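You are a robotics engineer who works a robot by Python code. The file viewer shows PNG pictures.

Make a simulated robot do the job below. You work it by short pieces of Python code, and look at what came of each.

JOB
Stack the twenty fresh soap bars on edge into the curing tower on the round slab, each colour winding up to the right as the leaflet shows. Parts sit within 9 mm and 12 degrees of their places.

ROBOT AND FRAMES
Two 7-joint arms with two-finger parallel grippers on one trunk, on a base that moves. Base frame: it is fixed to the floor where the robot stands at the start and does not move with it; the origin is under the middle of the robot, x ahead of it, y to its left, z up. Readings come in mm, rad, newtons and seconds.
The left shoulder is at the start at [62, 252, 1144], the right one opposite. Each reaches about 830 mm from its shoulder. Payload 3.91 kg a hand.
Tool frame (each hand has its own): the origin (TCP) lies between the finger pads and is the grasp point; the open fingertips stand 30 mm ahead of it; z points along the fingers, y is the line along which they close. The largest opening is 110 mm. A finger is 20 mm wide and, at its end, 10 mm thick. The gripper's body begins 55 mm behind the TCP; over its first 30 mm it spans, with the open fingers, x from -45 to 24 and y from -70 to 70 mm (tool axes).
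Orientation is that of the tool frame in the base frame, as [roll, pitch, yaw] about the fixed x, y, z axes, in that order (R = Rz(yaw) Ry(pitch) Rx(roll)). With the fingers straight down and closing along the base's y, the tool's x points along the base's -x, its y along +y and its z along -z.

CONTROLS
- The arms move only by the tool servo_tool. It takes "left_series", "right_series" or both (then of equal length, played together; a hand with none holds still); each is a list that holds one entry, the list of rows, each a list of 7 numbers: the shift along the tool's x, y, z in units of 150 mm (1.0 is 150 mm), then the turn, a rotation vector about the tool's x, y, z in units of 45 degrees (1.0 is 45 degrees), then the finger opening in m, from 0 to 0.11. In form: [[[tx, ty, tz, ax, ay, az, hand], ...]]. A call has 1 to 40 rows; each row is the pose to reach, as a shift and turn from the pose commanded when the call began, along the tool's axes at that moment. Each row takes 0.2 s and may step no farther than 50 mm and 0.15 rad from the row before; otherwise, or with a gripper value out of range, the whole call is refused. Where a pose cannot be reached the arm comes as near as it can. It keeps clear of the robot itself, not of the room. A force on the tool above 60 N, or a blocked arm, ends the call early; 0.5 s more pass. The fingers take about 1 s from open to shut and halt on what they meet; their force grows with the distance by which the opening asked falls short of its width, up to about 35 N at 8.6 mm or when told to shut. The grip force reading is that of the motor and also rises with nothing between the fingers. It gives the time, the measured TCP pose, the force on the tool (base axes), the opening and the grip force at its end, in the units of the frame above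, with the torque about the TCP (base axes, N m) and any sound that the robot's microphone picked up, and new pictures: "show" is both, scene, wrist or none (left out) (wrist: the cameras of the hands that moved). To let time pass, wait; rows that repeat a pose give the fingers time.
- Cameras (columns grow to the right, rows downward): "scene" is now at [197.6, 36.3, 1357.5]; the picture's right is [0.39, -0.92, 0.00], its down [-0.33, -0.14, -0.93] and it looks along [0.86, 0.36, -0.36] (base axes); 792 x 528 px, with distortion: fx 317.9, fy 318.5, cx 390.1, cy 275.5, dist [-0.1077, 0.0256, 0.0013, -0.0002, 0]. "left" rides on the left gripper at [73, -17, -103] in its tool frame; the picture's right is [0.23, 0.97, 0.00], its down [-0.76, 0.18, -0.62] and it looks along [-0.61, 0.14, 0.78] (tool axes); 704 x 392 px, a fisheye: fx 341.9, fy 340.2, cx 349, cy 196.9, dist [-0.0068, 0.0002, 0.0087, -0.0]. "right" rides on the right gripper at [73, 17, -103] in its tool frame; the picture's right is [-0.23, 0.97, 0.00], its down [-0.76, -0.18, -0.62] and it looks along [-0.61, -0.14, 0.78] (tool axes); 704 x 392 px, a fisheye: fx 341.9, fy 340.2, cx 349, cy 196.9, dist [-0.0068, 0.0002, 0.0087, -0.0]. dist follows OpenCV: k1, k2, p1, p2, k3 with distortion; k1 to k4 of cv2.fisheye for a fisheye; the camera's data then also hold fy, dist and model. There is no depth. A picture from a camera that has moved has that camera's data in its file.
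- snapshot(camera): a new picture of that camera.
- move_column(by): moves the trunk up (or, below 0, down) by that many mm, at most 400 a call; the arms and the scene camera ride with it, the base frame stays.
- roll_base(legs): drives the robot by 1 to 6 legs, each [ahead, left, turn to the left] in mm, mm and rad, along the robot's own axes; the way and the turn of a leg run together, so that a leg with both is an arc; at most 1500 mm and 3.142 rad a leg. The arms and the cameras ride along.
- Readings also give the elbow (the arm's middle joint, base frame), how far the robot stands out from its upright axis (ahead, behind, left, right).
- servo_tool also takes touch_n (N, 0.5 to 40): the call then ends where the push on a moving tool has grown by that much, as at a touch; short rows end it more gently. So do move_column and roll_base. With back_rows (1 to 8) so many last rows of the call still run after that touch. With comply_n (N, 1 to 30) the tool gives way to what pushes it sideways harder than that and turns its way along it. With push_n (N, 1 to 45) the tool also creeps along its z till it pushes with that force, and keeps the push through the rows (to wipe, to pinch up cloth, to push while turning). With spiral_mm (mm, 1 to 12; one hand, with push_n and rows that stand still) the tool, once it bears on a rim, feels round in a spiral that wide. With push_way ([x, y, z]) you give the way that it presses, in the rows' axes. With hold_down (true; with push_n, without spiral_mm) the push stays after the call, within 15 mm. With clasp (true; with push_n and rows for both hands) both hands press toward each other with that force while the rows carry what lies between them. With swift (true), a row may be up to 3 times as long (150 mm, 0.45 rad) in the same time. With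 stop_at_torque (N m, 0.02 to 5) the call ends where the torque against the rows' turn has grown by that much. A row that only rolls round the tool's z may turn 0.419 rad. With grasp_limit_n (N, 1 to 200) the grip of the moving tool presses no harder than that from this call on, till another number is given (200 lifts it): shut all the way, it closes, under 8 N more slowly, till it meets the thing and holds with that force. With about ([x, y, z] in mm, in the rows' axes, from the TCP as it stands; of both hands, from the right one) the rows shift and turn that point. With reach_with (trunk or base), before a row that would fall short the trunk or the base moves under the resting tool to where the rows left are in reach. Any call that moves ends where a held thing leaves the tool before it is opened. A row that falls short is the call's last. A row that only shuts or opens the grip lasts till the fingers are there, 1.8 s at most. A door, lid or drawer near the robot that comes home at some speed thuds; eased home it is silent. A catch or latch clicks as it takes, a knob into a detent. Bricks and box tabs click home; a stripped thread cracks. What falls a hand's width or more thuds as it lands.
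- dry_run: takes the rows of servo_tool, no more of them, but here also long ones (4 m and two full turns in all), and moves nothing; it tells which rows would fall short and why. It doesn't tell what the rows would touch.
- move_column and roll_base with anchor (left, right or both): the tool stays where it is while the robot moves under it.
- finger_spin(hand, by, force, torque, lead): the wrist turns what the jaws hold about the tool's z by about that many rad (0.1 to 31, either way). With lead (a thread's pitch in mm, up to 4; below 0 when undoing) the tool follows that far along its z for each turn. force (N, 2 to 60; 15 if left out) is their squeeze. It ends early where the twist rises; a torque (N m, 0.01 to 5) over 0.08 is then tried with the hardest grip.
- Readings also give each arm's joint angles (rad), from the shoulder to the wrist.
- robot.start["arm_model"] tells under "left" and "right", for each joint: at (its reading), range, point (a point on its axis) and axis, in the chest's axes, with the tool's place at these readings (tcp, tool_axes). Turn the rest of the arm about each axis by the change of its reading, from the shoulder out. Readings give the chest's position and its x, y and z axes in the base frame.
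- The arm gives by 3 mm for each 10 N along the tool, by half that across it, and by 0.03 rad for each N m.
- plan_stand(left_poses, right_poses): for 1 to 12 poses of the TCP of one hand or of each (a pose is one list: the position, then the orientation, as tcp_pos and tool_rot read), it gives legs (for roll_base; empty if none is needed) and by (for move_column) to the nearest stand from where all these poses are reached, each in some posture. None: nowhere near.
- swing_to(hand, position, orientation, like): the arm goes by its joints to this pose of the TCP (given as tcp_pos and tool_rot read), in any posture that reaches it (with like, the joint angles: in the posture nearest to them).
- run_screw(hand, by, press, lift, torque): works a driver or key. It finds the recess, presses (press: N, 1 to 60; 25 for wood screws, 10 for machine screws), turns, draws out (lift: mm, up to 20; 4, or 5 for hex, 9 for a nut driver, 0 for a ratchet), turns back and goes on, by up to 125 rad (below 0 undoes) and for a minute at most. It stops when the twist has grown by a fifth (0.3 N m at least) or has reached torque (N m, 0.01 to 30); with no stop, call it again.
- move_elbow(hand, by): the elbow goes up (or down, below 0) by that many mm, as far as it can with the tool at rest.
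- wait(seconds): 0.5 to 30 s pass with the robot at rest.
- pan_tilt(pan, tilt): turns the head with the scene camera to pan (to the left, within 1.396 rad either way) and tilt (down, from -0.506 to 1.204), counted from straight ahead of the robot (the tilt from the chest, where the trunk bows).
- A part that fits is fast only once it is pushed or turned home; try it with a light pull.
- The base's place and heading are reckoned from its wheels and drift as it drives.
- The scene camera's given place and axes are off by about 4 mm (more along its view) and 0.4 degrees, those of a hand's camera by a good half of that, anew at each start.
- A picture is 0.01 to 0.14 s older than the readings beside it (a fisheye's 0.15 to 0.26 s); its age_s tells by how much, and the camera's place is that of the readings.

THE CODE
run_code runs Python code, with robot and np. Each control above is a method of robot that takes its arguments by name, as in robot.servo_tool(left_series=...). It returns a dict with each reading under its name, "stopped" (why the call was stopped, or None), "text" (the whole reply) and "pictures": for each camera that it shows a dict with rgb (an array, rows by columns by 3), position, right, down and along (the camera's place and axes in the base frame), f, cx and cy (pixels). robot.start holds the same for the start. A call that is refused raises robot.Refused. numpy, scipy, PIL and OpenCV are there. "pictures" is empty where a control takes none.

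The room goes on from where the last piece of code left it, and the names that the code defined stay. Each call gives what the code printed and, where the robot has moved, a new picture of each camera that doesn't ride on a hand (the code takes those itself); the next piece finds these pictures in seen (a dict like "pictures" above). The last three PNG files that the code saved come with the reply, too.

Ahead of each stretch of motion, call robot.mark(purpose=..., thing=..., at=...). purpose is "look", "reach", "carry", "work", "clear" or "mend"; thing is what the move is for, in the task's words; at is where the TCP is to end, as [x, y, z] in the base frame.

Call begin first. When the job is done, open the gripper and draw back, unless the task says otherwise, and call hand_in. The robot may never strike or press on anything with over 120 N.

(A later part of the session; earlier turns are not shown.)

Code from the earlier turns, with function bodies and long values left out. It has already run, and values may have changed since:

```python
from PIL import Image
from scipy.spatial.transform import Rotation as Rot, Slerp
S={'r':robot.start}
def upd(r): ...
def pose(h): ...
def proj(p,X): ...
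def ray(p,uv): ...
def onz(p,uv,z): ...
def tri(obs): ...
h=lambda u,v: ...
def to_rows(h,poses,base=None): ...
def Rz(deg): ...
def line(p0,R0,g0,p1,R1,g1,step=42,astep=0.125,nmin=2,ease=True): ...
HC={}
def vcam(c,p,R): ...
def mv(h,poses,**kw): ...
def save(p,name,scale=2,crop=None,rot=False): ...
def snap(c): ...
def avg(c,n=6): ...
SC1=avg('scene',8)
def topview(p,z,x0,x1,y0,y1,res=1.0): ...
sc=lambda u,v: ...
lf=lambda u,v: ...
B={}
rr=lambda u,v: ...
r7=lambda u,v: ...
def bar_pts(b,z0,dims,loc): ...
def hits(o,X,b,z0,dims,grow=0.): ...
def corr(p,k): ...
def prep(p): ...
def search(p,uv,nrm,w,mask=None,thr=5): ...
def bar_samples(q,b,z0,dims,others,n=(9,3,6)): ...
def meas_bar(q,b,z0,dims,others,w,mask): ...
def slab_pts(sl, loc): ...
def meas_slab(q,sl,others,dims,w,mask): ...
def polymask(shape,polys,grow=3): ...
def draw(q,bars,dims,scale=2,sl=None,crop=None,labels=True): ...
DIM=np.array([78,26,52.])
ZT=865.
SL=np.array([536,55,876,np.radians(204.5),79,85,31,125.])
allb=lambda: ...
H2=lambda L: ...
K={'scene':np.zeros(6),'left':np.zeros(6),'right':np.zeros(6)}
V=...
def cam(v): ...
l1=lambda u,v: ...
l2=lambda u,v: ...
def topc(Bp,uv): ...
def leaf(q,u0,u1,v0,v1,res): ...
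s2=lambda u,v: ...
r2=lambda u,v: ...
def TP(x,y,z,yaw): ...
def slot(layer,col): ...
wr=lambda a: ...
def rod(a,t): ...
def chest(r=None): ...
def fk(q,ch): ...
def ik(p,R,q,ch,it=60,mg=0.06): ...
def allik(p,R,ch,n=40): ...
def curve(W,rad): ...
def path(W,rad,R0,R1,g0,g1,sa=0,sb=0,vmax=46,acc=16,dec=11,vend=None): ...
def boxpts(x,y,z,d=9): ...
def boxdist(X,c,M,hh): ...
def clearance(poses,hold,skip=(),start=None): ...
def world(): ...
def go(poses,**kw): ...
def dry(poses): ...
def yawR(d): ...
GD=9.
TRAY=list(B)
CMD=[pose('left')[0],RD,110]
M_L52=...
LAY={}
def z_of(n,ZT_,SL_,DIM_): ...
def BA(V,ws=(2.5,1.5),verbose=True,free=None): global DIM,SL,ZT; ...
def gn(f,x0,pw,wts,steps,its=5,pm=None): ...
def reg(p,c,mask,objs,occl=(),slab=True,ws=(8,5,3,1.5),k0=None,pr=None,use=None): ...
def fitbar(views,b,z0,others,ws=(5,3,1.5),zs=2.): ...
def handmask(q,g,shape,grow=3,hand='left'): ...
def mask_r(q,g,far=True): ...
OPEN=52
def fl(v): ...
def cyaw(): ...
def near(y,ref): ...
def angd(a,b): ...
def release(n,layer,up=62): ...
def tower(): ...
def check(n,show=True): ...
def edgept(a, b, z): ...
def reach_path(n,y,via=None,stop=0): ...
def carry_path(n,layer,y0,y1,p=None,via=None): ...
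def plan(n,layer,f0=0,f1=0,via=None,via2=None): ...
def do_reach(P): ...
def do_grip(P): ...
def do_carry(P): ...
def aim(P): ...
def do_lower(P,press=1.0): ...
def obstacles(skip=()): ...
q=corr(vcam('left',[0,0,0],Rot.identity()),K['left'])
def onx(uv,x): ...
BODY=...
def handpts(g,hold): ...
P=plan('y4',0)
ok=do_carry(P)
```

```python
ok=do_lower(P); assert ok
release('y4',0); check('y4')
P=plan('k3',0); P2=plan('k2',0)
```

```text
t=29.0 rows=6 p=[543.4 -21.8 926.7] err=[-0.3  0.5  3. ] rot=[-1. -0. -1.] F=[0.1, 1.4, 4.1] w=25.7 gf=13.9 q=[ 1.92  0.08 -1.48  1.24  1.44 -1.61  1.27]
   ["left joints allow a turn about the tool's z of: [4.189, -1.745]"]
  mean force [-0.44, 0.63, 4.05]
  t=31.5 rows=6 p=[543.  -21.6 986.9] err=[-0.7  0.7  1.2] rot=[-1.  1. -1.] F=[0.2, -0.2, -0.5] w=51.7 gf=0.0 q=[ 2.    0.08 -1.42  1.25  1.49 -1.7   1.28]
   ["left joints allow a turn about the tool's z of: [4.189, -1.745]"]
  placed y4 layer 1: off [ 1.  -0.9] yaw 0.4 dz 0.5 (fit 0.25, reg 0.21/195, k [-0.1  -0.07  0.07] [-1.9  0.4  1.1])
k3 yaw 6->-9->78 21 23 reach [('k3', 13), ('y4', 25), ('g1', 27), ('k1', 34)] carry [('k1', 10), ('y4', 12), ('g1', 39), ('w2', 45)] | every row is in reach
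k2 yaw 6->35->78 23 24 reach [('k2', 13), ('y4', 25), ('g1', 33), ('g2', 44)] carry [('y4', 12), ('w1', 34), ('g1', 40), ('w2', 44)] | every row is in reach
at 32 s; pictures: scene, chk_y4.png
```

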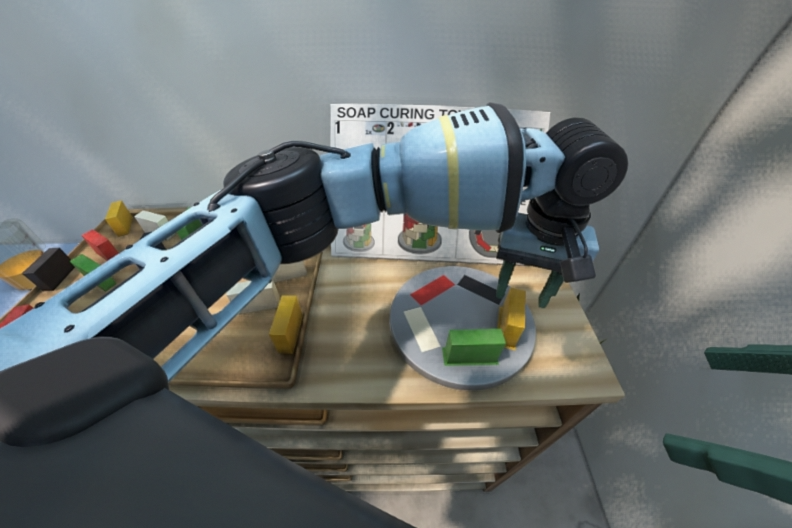

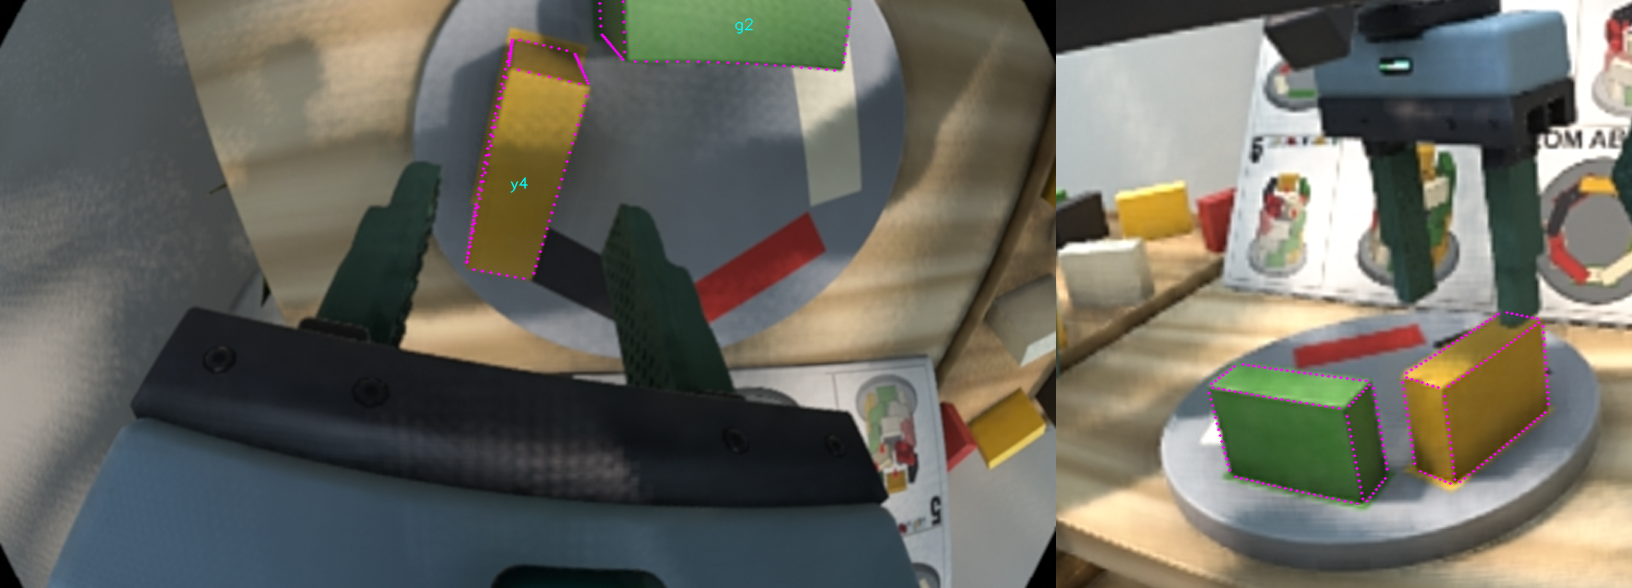

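```python
P=plan('k3',0,f1=-180)
assert do_reach(P); do_grip(P); ok=do_carry(P); print(ok)
if ok:
    assert do_lower(P,.5); release('k3',0); check('k3')
    P=plan('w4',0)
```

```text
k3 yaw 6->-9->-102 21 23 reach [('k3', 13), ('y4', 25), ('g1', 27), ('k1', 34)] carry [('k1', 10), ('y4', 12), ('g1', 39), ('w2', 45)] | every row is in reach
  t=36.0 rows=21 p=[457.  605.1 911.7] err=[-0.5  0.5  1.8] rot=[-2. -1. -4.] F=[-1.3, 0.0, 0.3] w=51.7 gf=0.1 q=[ 1.78  1.38 -1.4   1.38  1.54 -1.49 -0.18]
   ["left joints allow a turn about the tool's z of: [2.793, -3.142]"]
  bar in tool: x 0.4 y -3.0 yaw 0.6 dz -0.6 fit 0.43
  t=37.8 rows=1 p=[457.1 605.  912. ] err=[-0.4  0.4  2.1] rot=[-2. -2. -4.] F=[0.2, -0.1, 0.3] w=25.8 gf=13.8 q=[ 1.78  1.38 -1.4   1.38  1.54 -1.49 -0.18]
   ["left joints allow a turn about the tool's z of: [2.793, -3.142]"]
  t=42.7 rows=23 p=[611.6  37.6 936.3] err=[ 0.1 -0.5 -0.4] rot=[-4. -3.  2.] F=[-0.5, 0.3, -0.5] w=25.8 gf=13.7 q=[ 1.93  0.11 -1.44  1.02  1.42 -1.62 -0.88]
   ["left joints allow a turn about the tool's z of: [2.094, -3.84]"]
  held: off [ 0.2 -1.7] yaw 1.4 gap 12.0 (fit 0.31, reg 0.29/82) 
True
  t=44.1 rows=6 p=[610.5  39.4 926.8] err=[-0.8 -0.1  2.6] rot=[-1. -1.  2.] F=[-0.2, -0.6, 2.7] w=25.8 gf=14.0 q=[ 1.91  0.11 -1.44  1.01  1.41 -1.6  -0.88]
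   ["left joints allow a turn about the tool's z of: [2.094, -3.84]"]
  mean force [0.31, 0.02, 2.4]
  t=45.9 rows=6 p=[610.8  38.7 987.5] err=[-0.5 -0.8  1.3] rot=[-3. -1.  2.] F=[-1.4, -0.3, -1.0] w=51.9 gf=0.1 q=[ 2.    0.11 -1.41  1.01  1.47 -1.69 -0.88]
   ["left joints allow a turn about the tool's z of: [2.094, -3.84]"]
  placed k3 layer 1: off [0.5 0.2] yaw 0.5 dz 0.1 (fit 0.31, reg 0.30/103, k [-0.05  0.03 -0.04] [ 0.6 -1.1  2.4])
w4 yaw -102->-17->42 21 21 reach [('w4', 13), ('r4', 19), ('k3', 26), ('y4', 47)] carry [('g2', 12), ('r4', 29), ('y3', 44), ('w3', 45)] | every row is in reach
at 46 s; pictures: scene, aim_k3.png, chk_k3.png
```

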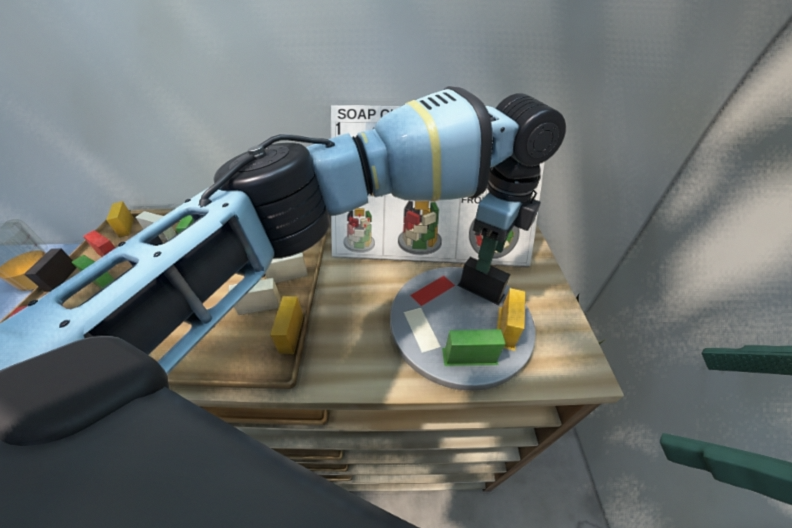

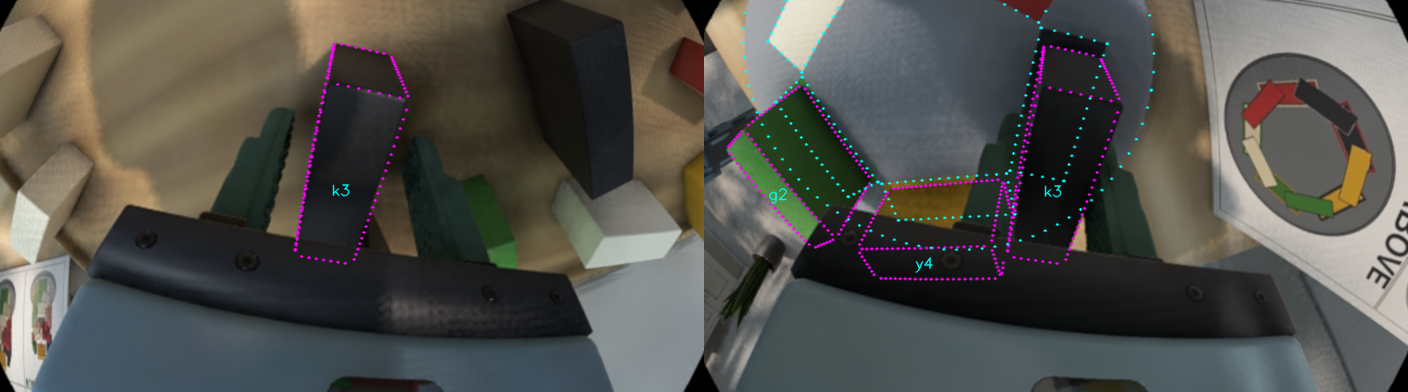

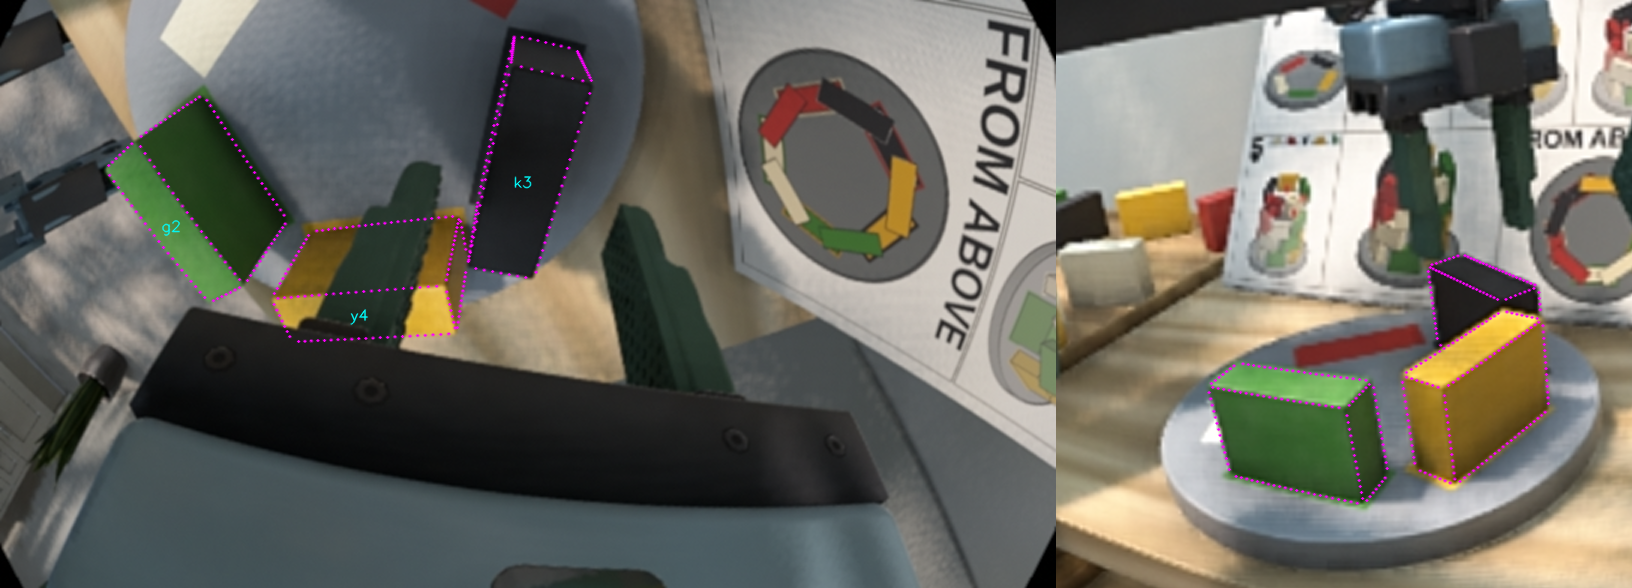

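```python
def cycle(P):
    if not do_reach(P): print('CHECK grasp'); Image.fromarray(P['im']).resize((1408,784)).save('a.png'); return False
    do_grip(P)
    if not do_carry(P): print('CHECK aim'); return False
    if not do_lower(P,.5): print('CHECK lower'); return False
    release(P['n'],P['layer']); o=check(P['n']); return np.abs(o).max()<4
print(cycle(P))
print(B['r4'][:2],np.degrees(B['r4'][2]))
P=plan('r4',0)
```

```text
t=50.4 rows=21 p=[288.8 592.  909. ] err=[-0.8  1.8 -0.9] rot=[4. 1. 3.] F=[-0.7, -0.5, 0.0] w=51.9 gf=0.1 q=[ 1.83  1.89 -1.57  1.95  1.56 -1.38 -0.24]
   ["left joints allow a turn about the tool's z of: [2.618, -3.142]"]
  bar in tool: x -1.3 y -3.3 yaw -0.0 dz 0.5 fit 0.40
  t=52.4 rows=1 p=[288.9 592.  909.1] err=[-0.7  1.8 -0.8] rot=[ 2. -0.  1.] F=[0.5, 0.0, -0.3] w=25.9 gf=13.9 q=[ 1.83  1.89 -1.57  1.95  1.56 -1.38 -0.24]
   ["left joints allow a turn about the tool's z of: [2.618, -3.142]"]
  t=57.1 rows=21 p=[484.1 112.1 938.2] err=[-0.4  1.5  1.5] rot=[3. 4. 3.] F=[-0.1, -0.8, -0.6] w=25.9 gf=14.1 q=[ 1.88  0.52 -1.43  1.8   1.46 -1.66  2.  ]
   ["left joints allow a turn about the tool's z of: [4.887, -1.047]"]
  held: off [1.6 1.7] yaw 0.2 gap 11.6 (fit 0.45, reg 0.32/263) right cam: off [1.5 2.6] sd [1.1 1.7] yaw -0.2 gap 12.1
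  t=58.4 rows=6 p=[482.5 109.6 925.6] err=[-0.7  0.4  1.4] rot=[1. 2. 3.] F=[-0.9, -0.8, -0.7] w=25.9 gf=14.1 q=[ 1.86  0.52 -1.44  1.8   1.44 -1.65  2.  ]
   ["left joints allow a turn about the tool's z of: [4.887, -1.047]"]
  mean force [0.01, 0.41, -0.05]
  t=59.2 rows=3 p=[482.3 110.  925.6] err=[-0.9  0.8  2.6] rot=[-0.  1.  2.] F=[0.7, -2.0, 2.3] w=25.9 gf=14.3 q=[ 1.86  0.52 -1.44  1.8   1.44 -1.65  2.  ]
   ["left joints allow a turn about the tool's z of: [4.887, -1.047]"]
  mean force [0.83, -1.22, 2.25]
  t=61.6 rows=6 p=[483.7 110.1 984.2] err=[ 0.5  0.9 -0.8] rot=[1. 2. 2.] F=[-0.4, 0.3, -0.8] w=51.8 gf=0.1 q=[ 1.94  0.52 -1.37  1.79  1.53 -1.74  2.01]
   ["left joints allow a turn about the tool's z of: [4.887, -1.047]"]
  placed w4 layer 1: off [0.4 0.1] yaw -0.2 dz 0.6 (fit 0.33, reg 0.29/306, k [-0.04  0.03  0.13] [-1.2 -1.   0.6])
True
[210.82097571 563.02334679] 140.0202405526055
r4 yaw 42->-40->-30 20 22 reach [('r4', 13), ('w4', 25), ('g4', 35), ('g2', 43)] carry [('w4', 11), ('k3', 12), ('g4', 22), ('y3', 44)] | every row is in reach
at 62 s; pictures: scene, aim_w4.png, chk_w4.png
```

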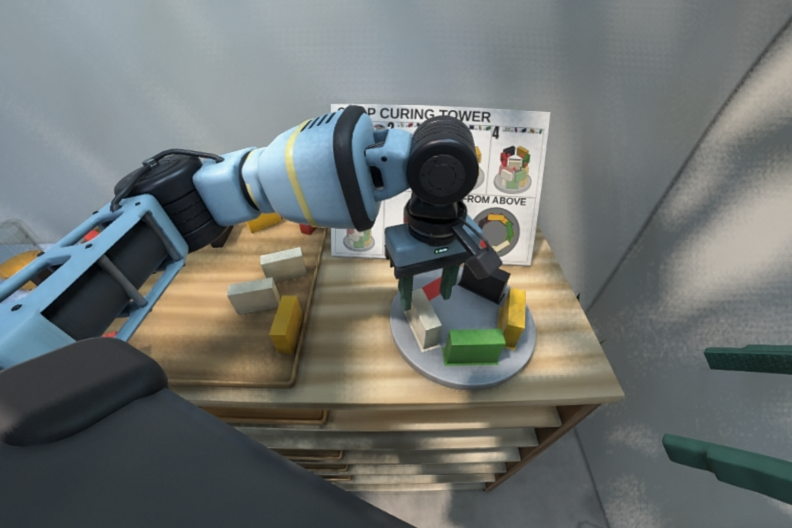

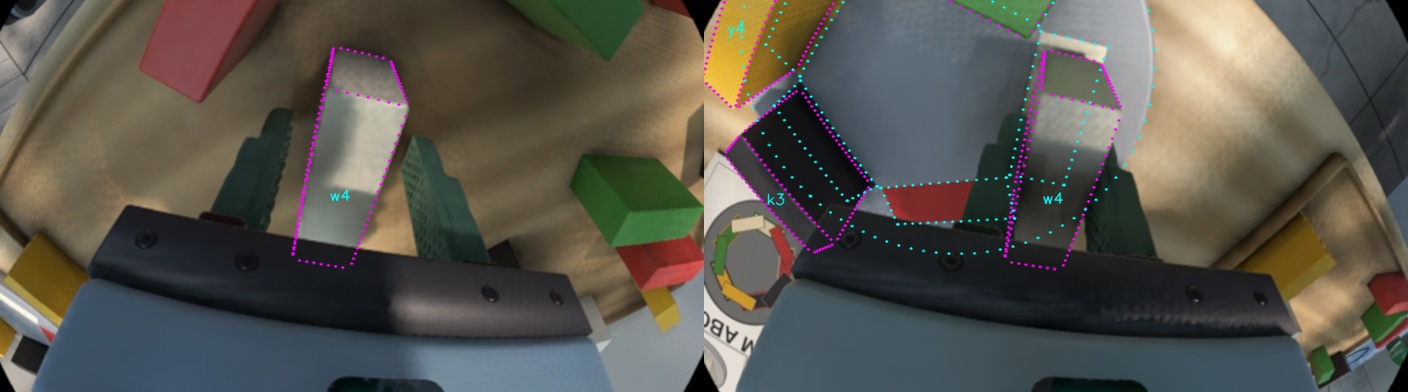

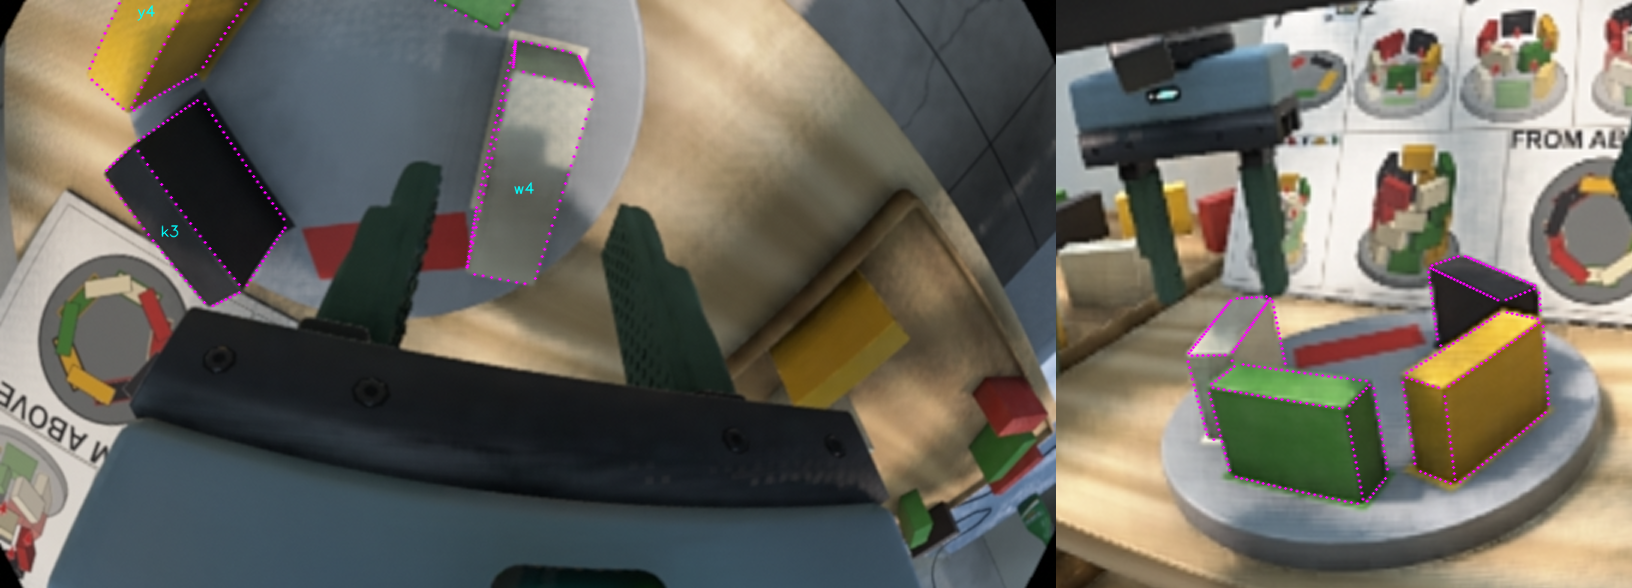

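```python
im=np.array(Image.open('aim_w4.png'))[:,:704].copy()
q=vcam('left',np.array([289.6,590.2,909.9]),yawR(-17.2)); q['rgb']=im; prep(q)
w={n:(B[n],ZT) for n in ['g4','g3','r2','y3','w3']}; w['w4']=(np.array([289.6,590.2,np.radians(162.8)]),ZT)
k,med,cnt=reg(q,'left',M_L52,w,[],slab=False); print(k.round(3),med,cnt); qq=corr(q,K['left']+k)
x,m2,sd=fitbar([(qq,M_L52,2)],B['r4'],ZT,[],zs=.3); print(x[:2],np.degrees(x[2]),m2,sd)
w['r4']=(x[:3],x[3]); Image.fromarray(draw(qq,w,DIM,2)).save('a.png')
```

```text
[ 1.000e-03  1.000e-03 -0.000e+00  2.884e+00 -1.130e-01 -8.380e-01] 0.39155535876308867 156
[210.77768163 561.88449416] 141.37557100383543 0.34698925269226627 [0.26351196 0.27851241 0.00933644 0.29311122]
at 62 s; pictures: a.png
```

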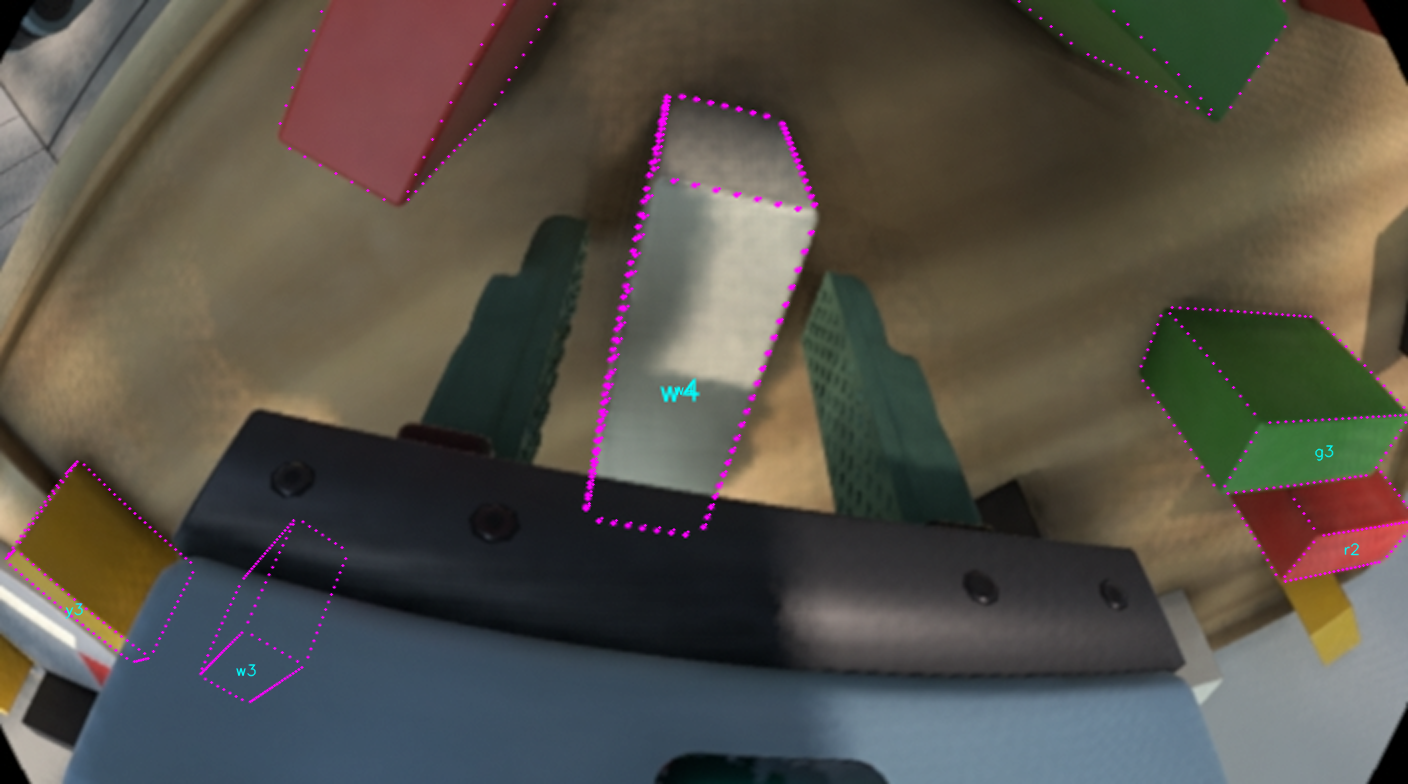

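```python
B['r4']=np.array([210.8,562.2,np.radians(141)])
def do_grip(P):
    ps=[(CMD[0],CMD[1],0)]
    if abs(P['d'][1])>1.8:
        t=CMD[0]+CMD[1].apply([0,P['d'][1],0]); ps=[(t,CMD[1],OPEN-6),(t,CMD[1],0)]
    r=go(ps); assert not r['stopped']; assert 23<r['left_grip_width']<28 and r['left_finger_force']>8
    TRAY.remove(P['n'])
P=plan('r4',0); print(cycle(P))
BA(V)
for n in LAY: s=slot(LAY[n],n[0]); print(n,(B[n][:2]-s[:2]).round(1),round(angd(B[n][2],s[2]),1))
```

```text
r4 yaw 42->-39->-30 20 22 reach [('r4', 13), ('w4', 25), ('g4', 35), ('g2', 43)] carry [('w4', 11), ('k3', 12), ('g4', 24), ('y3', 44)] | every row is in reach
  t=66.0 rows=20 p=[209.  561.5 910.2] err=[-1.8 -0.7  0.3] rot=[1. 0. 1.] F=[-0.3, -0.7, 0.9] w=51.8 gf=0.1 q=[ 1.87  2.14 -1.63  2.19  1.53 -1.36 -0.63]
   ["left joints allow a turn about the tool's z of: [2.269, -3.491]"]
  bar in tool: x -1.8 y 0.1 yaw -1.1 dz 0.9 fit 0.20
  t=67.8 rows=1 p=[209.2 561.6 910. ] err=[-1.6 -0.6  0.1] rot=[-1.  1. -2.] F=[0.5, 1.6, 1.2] w=25.6 gf=13.1 q=[ 1.87  2.14 -1.63  2.19  1.53 -1.36 -0.63]
   ["left joints allow a turn about the tool's z of: [2.269, -3.491]"]
  t=72.7 rows=22 p=[574.7 120.8 936. ] err=[ 0.4  0.3 -0.7] rot=[ 1. -2.  4.] F=[0.4, -0.2, -0.8] w=25.6 gf=12.9 q=[ 1.89  0.41 -1.4   1.4   1.42 -1.66  0.46]
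   ["left joints allow a turn about the tool's z of: [3.316, -2.618]"]
  held: off [ 1.8 -1.2] yaw 0.1 gap 12.4 (fit 0.26, reg 0.33/97) right cam: off [3.2 1. ] sd [1.3 2. ] yaw 0.1 gap 12.0
  t=74.0 rows=6 p=[572.6 121.  925.2] err=[-0.2 -0.5  1. ] rot=[-0.  1.  4.] F=[0.9, 0.7, 1.9] w=25.6 gf=12.5 q=[ 1.87  0.41 -1.41  1.4   1.41 -1.64  0.46]
   ["left joints allow a turn about the tool's z of: [3.316, -2.618]"]
  mean force [0.27, 0.23, 1.57]
  t=76.0 rows=6 p=[573.5 121.4 987. ] err=[ 0.7 -0.1  0.8] rot=[-0.  1.  4.] F=[-0.2, -0.1, -0.3] w=51.8 gf=0.1 q=[ 1.96  0.41 -1.35  1.4   1.47 -1.75  0.46]
   ["left joints allow a turn about the tool's z of: [3.316, -2.618]"]
  placed r4 layer 1: off [ 0.6 -0.5] yaw -0.1 dz -0.3 (fit 0.39, reg 0.24/135, k [0.03 0.04 0.02] [-1.8 -0.3  1.7])
True
median px [0.18, 0.21, 0.21, 0.22, 0.31, 0.21, 0.22, 0.35, 0.25, 0.26, 0.27, 0.25]
scene [-0.22 -0.12  0.18] [ 0.9 -1.2  0.7]
left [-0.3   0.05 -0.07] [-0.2  0.5 -1.4]
right [-0.17  0.04 -0.05] [ 2.5 -0.7  2.3]
last view [ 0.05 -0.01  0.03] [-0.6 -0.8  0.3]
DIM [77.51 25.64 54.  ] ZT 864.7 SL [535.84  55.13 879.47] 204.23 [76.48 84.16 31.64] sd [0.97 0.3  0.31 0.93]
g2 [-0.8 -0.8] 0.2
y4 [ 0.8 -1.7] 0.4
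k3 [ 0.7 -0.3] 0.3
w4 [-0.  -0.1] -0.2
r4 [ 0.3 -0.8] -0.2
at 76 s; pictures: scene, aim_r4.png, chk_r4.png
```

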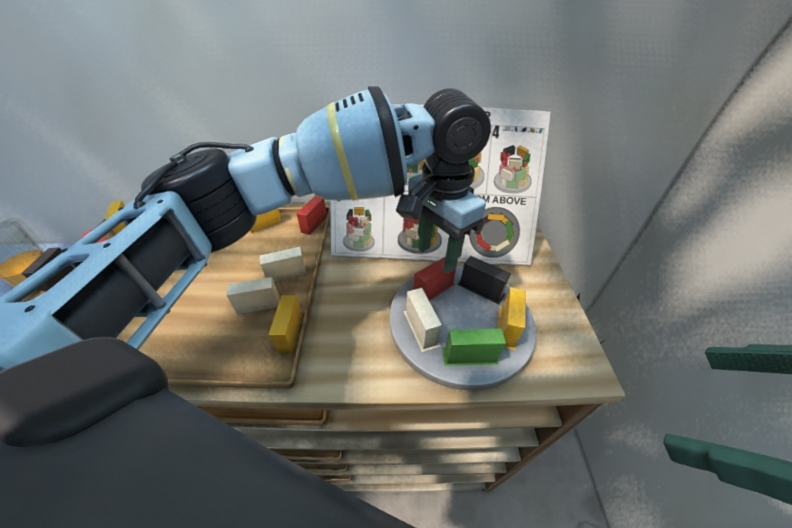

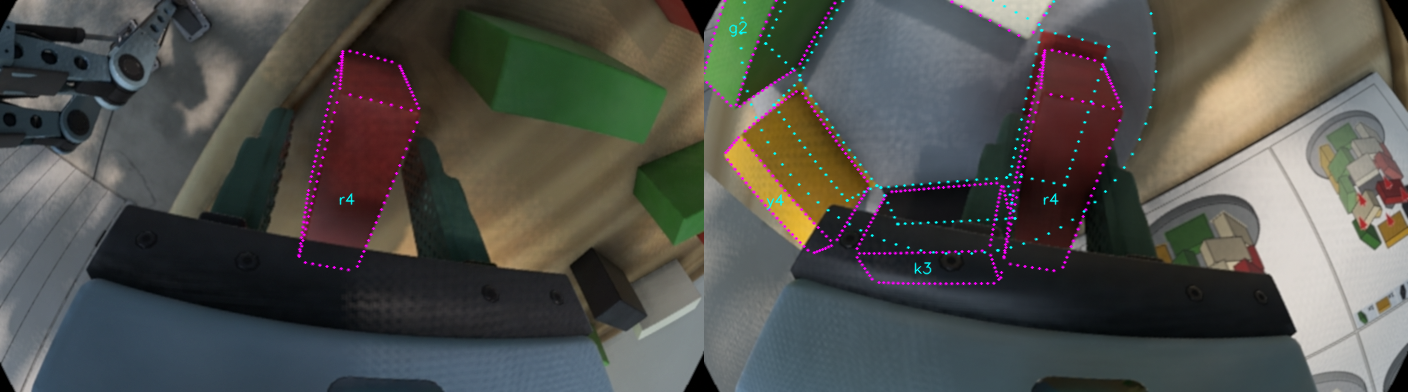

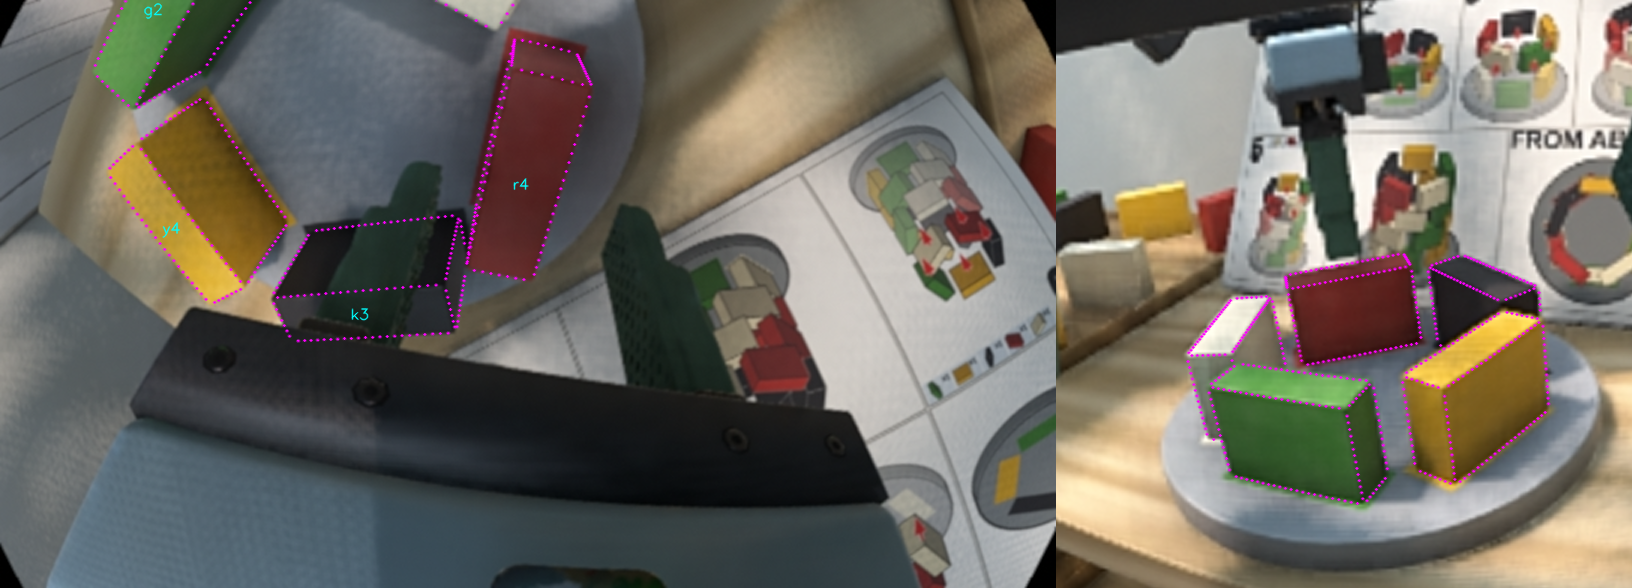

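```python
KR=V[4]['k'].copy()
Image.open('aim_r4.png').crop((0,0,704,392)).save('leg2.png')
P=plan('y3',1)
assert do_reach(P); do_grip(P); print(do_carry(P))
PR=snap('right'); save(PR,'b',4,crop=(230,15,470,230),rot=True)
```

```text
y3 yaw -30->23->42 14 16 reach [('y3', 13), ('r4', 26), ('w4', 42), ('w3', 42)] carry [('k3', 12), ('y4', 12), ('w3', 27), ('w4', 41)] | every row is in reach
  t=79.3 rows=14 p=[392.8 313.3 909.7] err=[-1.1  0.1 -0. ] rot=[ 3.  2. -1.] F=[0.4, 0.3, 0.5] w=51.8 gf=0.0 q=[ 1.69  1.21 -1.35  2.22  1.42 -1.57  1.39]
   ["left joints allow a turn about the tool's z of: [4.363, -1.571]"]
  bar in tool: x 0.5 y -1.2 yaw -0.4 dz -0.0 fit 0.16
  t=81.0 rows=1 p=[392.6 313.3 909.8] err=[-1.3  0.1  0.1] rot=[3. 2. 0.] F=[0.5, -0.2, 0.2] w=25.8 gf=13.7 q=[ 1.69  1.21 -1.35  2.22  1.42 -1.57  1.39]
   ["left joints allow a turn about the tool's z of: [4.363, -1.571]"]
  t=84.6 rows=16 p=[586.3  -1.7 991.4] err=[-0.9 -0.2  0.9] rot=[ 1.  1. -2.] F=[0.4, -0.3, -1.3] w=25.8 gf=14.0 q=[ 2.02  0.05 -1.42  1.05  1.49 -1.69  1.74]
   ["left joints allow a turn about the tool's z of: [4.712, -1.222]"]
  held: off [-1.3 -2. ] yaw 0.5 gap 11.6 (fit 0.45, reg 0.32/394) 
True
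at 85 s; pictures: scene, leg2.png, aim_y3.png, b.png
```

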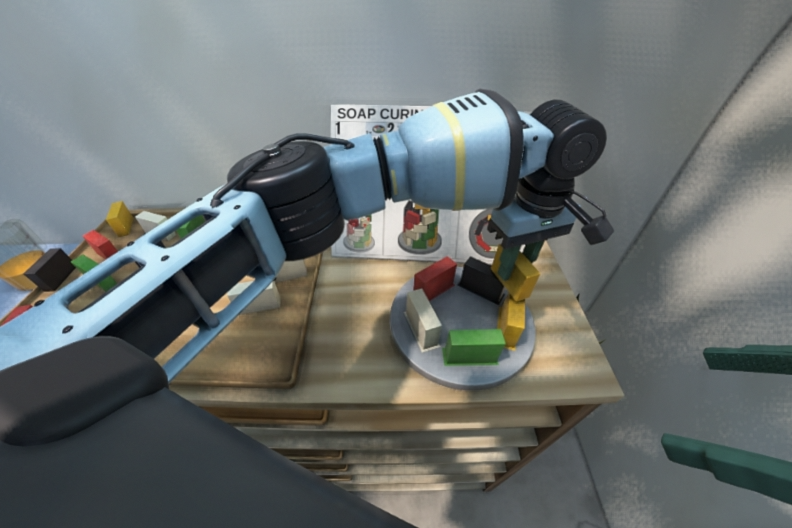

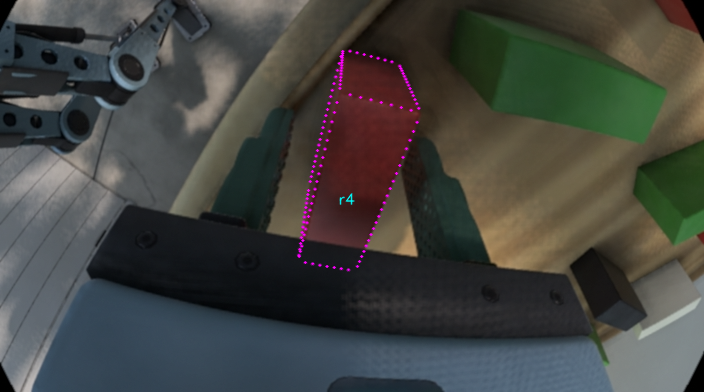

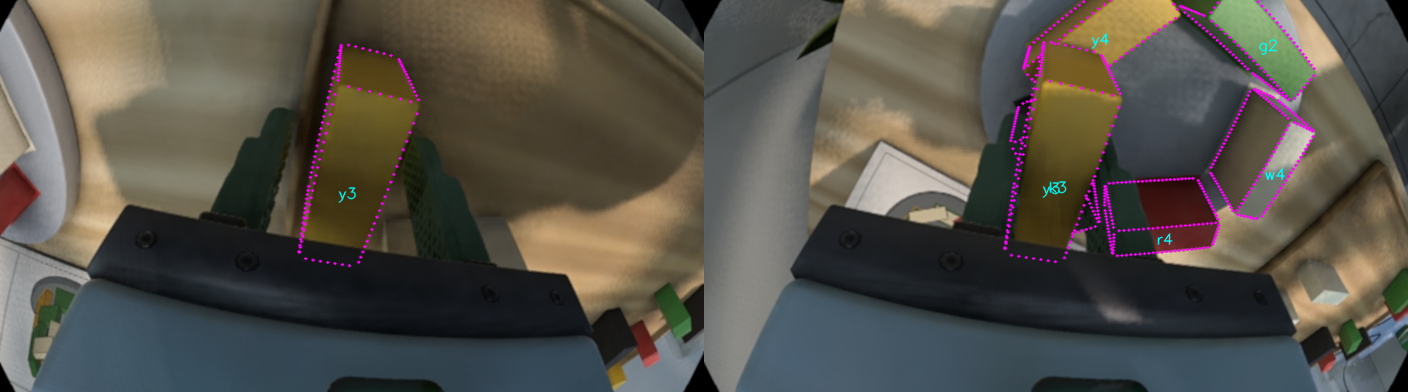

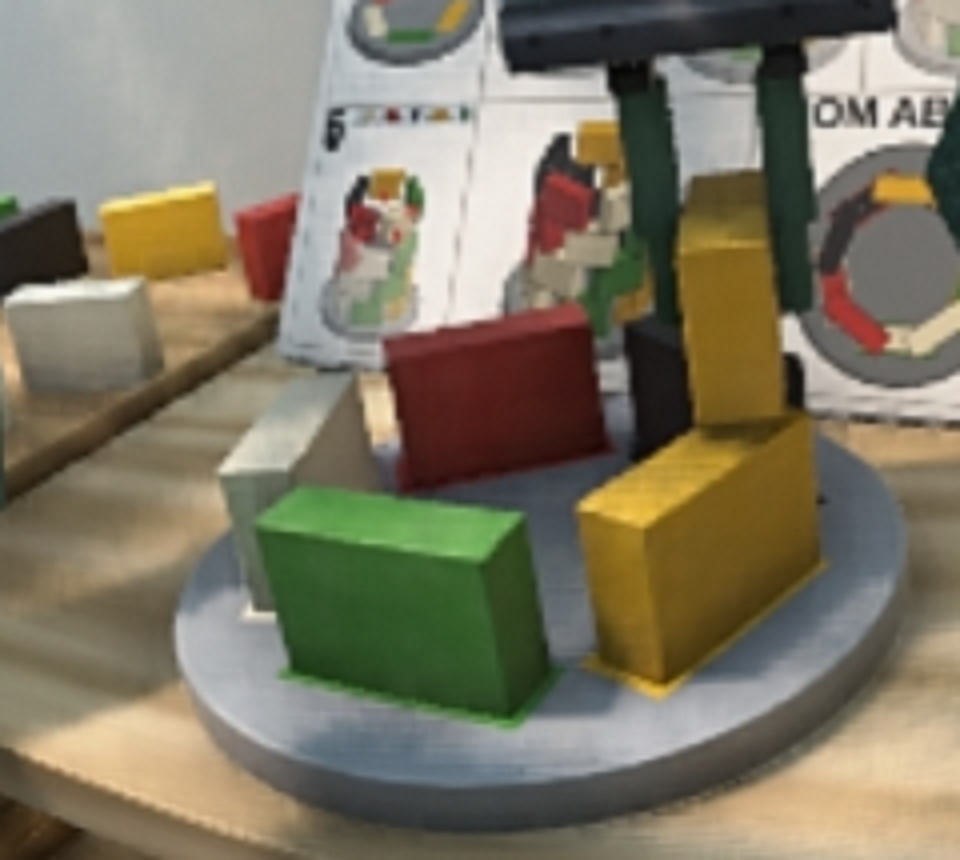

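```python
assert do_lower(P,.5); release('y3',1); o=check('y3'); assert np.abs(o).max()<4
P=plan('g4',1)
```

```text
t=85.9 rows=6 p=[ 5.877e+02 -6.000e-01  9.852e+02] err=[-0.6 -0.8  7.2] rot=[ 0.  0. -2.] F=[0.7, -0.6, -0.6] w=25.8 gf=13.8 q=[ 2.    0.05 -1.42  1.05  1.48 -1.69  1.73]
  STOPPED: stopped in row 4 (left hand): the force on the tool changed by as much as was asked; the commanded pose now lies on the row's line, as far along as the tool got
   ["left joints allow a turn about the tool's z of: [4.712, -1.222]", "stopped in row 4 (left hand): the force on the tool changed by as much as was asked; the commanded pose now lies on the row's line, as far along as the tool got"]
  mean force [0.7, -0.6, -0.6]
Traceback (most recent call last):
  File "code34", line 2, in <module>
    assert do_lower(P,.5); release('y3',1); o=check('y3'); assert np.abs(o).max()<4
           ~~~~~~~~^^^^^^
AssertionError
at 86 s; pictures: scene
```

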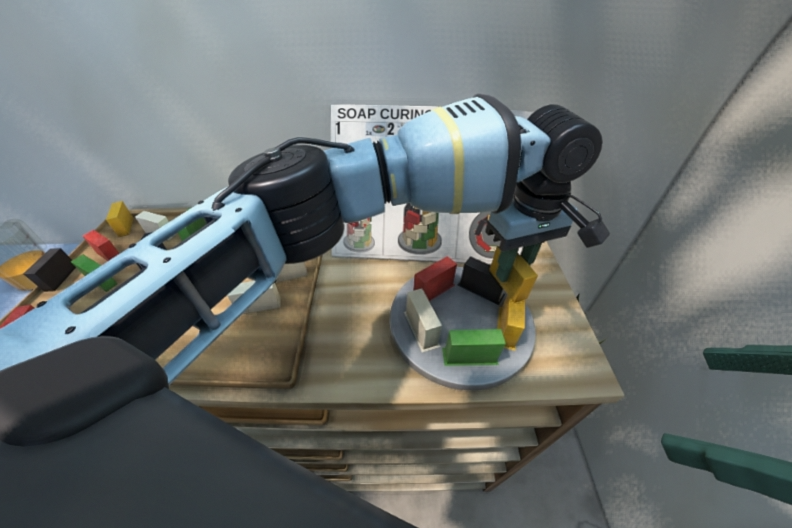

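```python
print(S['r']['text'])
CMD[0]=np.array([588.3,0.2,984.5])
print(aim(P))
PR=avg('right',3); prep(PR); qR=corr(PR,K['right']+KR)
w=tower(); w['y3']=(slot(1,'y'),SL[2]+54+6)
Image.fromarray(draw(qR,w,DIM,5,None,(230,15,470,230),False)).rotate(180).save('b.png')
```

```text
time_s: 85.9
left_tcp_pos: [587.7, -0.6, 985.2]
left_tool_rot: [3.141, 0.0, -2.406]
left_contact_force: [0.7, -0.6, -0.6]
left_torque: [0.01, -0.05, -0.04]
left_grip_width: 25.8
left_finger_force: 13.8
left_joint angles: [2.004, 0.051, -1.424, 1.049, 1.48, -1.686, 1.728]
left_elbow: [396.9, 236.9, 1142.6]
right_tcp_pos: [376.8, -186.2, 1082.4]
right_tool_rot: [3.132, 0.698, -2.041]
right_contact_force: [-0.3, -0.3, -0.6]
right_torque: [0.02, -0.04, 0.01]
right_grip_width: 109.9
right_finger_force: 0.1
right_joint angles: [1.587, 1.169, -0.737, 2.436, -1.431, 1.279, -3.009]
right_elbow: [204.4, -549.5, 1101.4]
left joints allow a turn about the tool's z of: [4.712, -1.222]
trunk travel left (down, up): [-408.0, 106.0]
robot x, y, heading: [-2.0, -0.0, 0.003]
stands out: [643.0, 288.0, 314.0, 624.0]
chest position: [43.2, -0.4, 1154.1]
chest axes: [[0.8987, 0.0, -0.4385], [0.0, 1.0, 0.0], [0.4385, 0.0, 0.8987]]
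head pan, tilt: [0.421, 0.798]
stopped in row 4 (left hand): the force on the tool changed by as much as was asked; the commanded pose now lies on the row's line, as far along as the tool got
  held: off [ 0.9 -0.3] yaw 0.1 gap 5.5 (fit 0.51, reg 0.30/384) right cam: off [-4.3 -2.2] sd [2.3 2.3] yaw 0.4 gap 5.9
True
at 86 s; pictures: aim_y3.png, b.png
```

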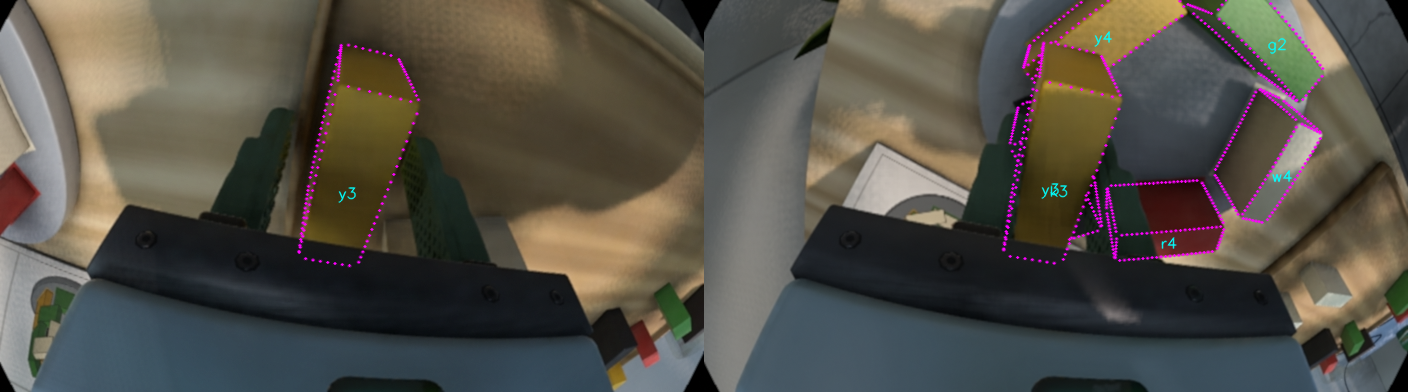

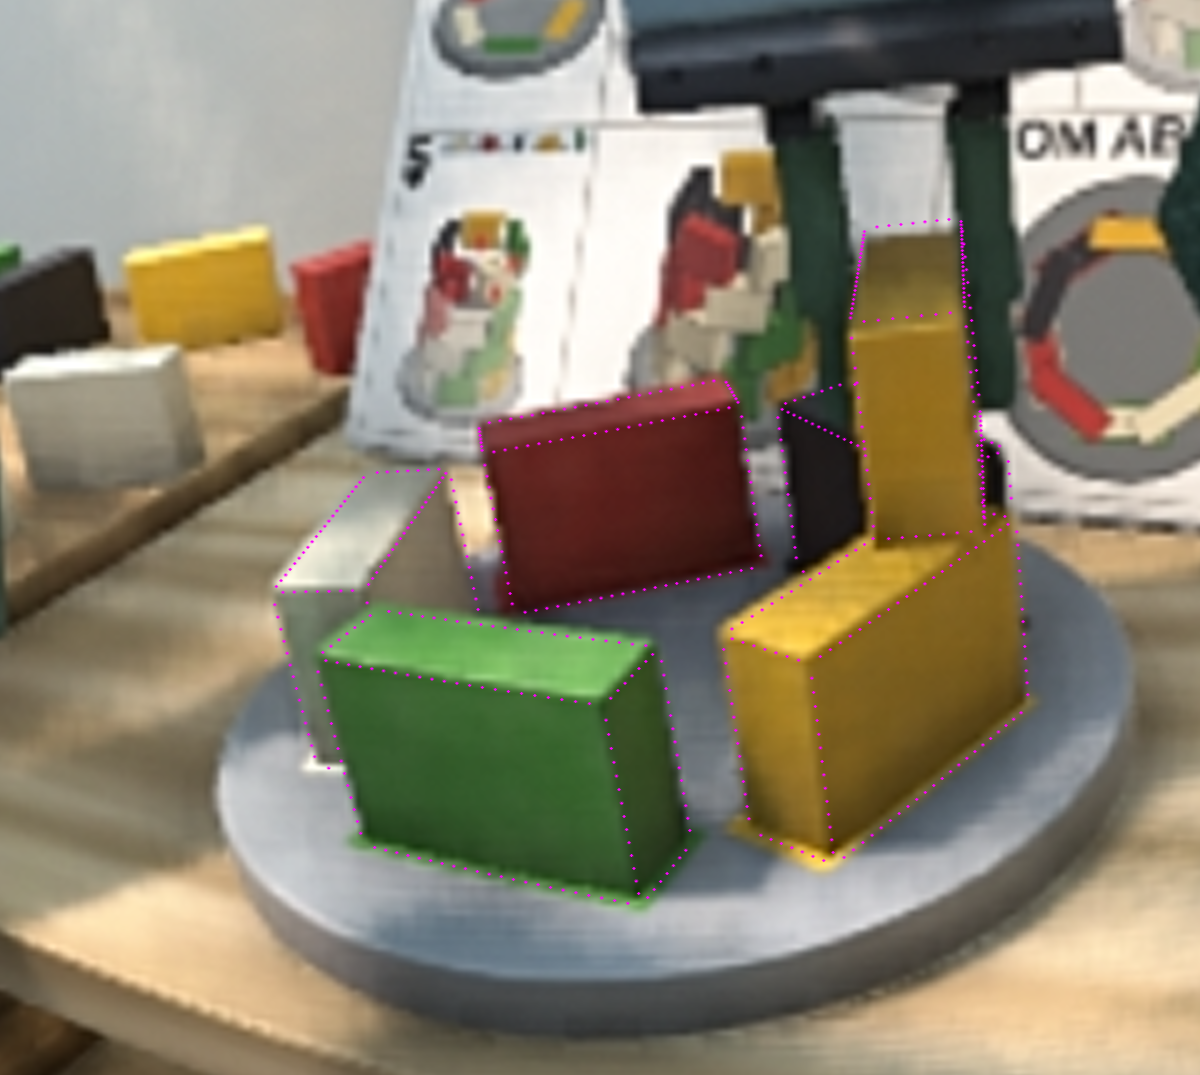

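```python
p0=CMD[0].copy()
ps=[(p0+[-.3,0,-d],CMD[1],0) for d in (1.5,3,4,4.8,4.8,4.8)]
r=go(ps,touch_n=14); print(r.get('left_mean force'),SL[2]+108-GD,CMD[0])
```

```text
t=87.3 rows=6 p=[ 5.875e+02 -4.000e-01  9.851e+02] err=[-0.5 -0.6  5.4] rot=[-2. -0. -3.] F=[1.1, -1.2, 9.9] w=25.8 gf=13.3 q=[ 2.    0.05 -1.42  1.05  1.48 -1.68  1.73]
   ["left joints allow a turn about the tool's z of: [4.712, -1.222]"]
[1.04, -1.23, 9.78] 978.4651128633769 [5.880e+02 2.000e-01 9.797e+02]
at 87 s; pictures: scene
```

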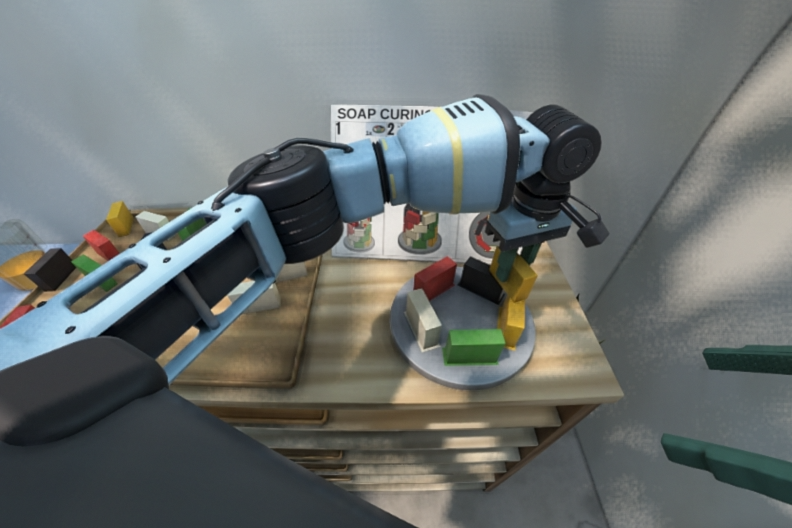

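```python
print(S['r']['left_torque'])
PL=avg('left',4); PR=avg('right',4); prep(PL); prep(PR); qR=corr(PR,K['right']+KR)
save(PR,'b',9,crop=(260,70,380,200),rot=True)
a=np.array(Image.open('aim_y4.png'))[:,704:]; b=PL['rgb']; c=np.array(Image.open('aim_r4.png'))[:,704:]
Image.fromarray(np.hstack([x[20:280,270:460] for x in (a,b,c)])).resize((1710,780),Image.BICUBIC).save('a.png')
```

```text
[0.03, 0.03, 0.04]
at 87 s; pictures: b.png, a.png
```

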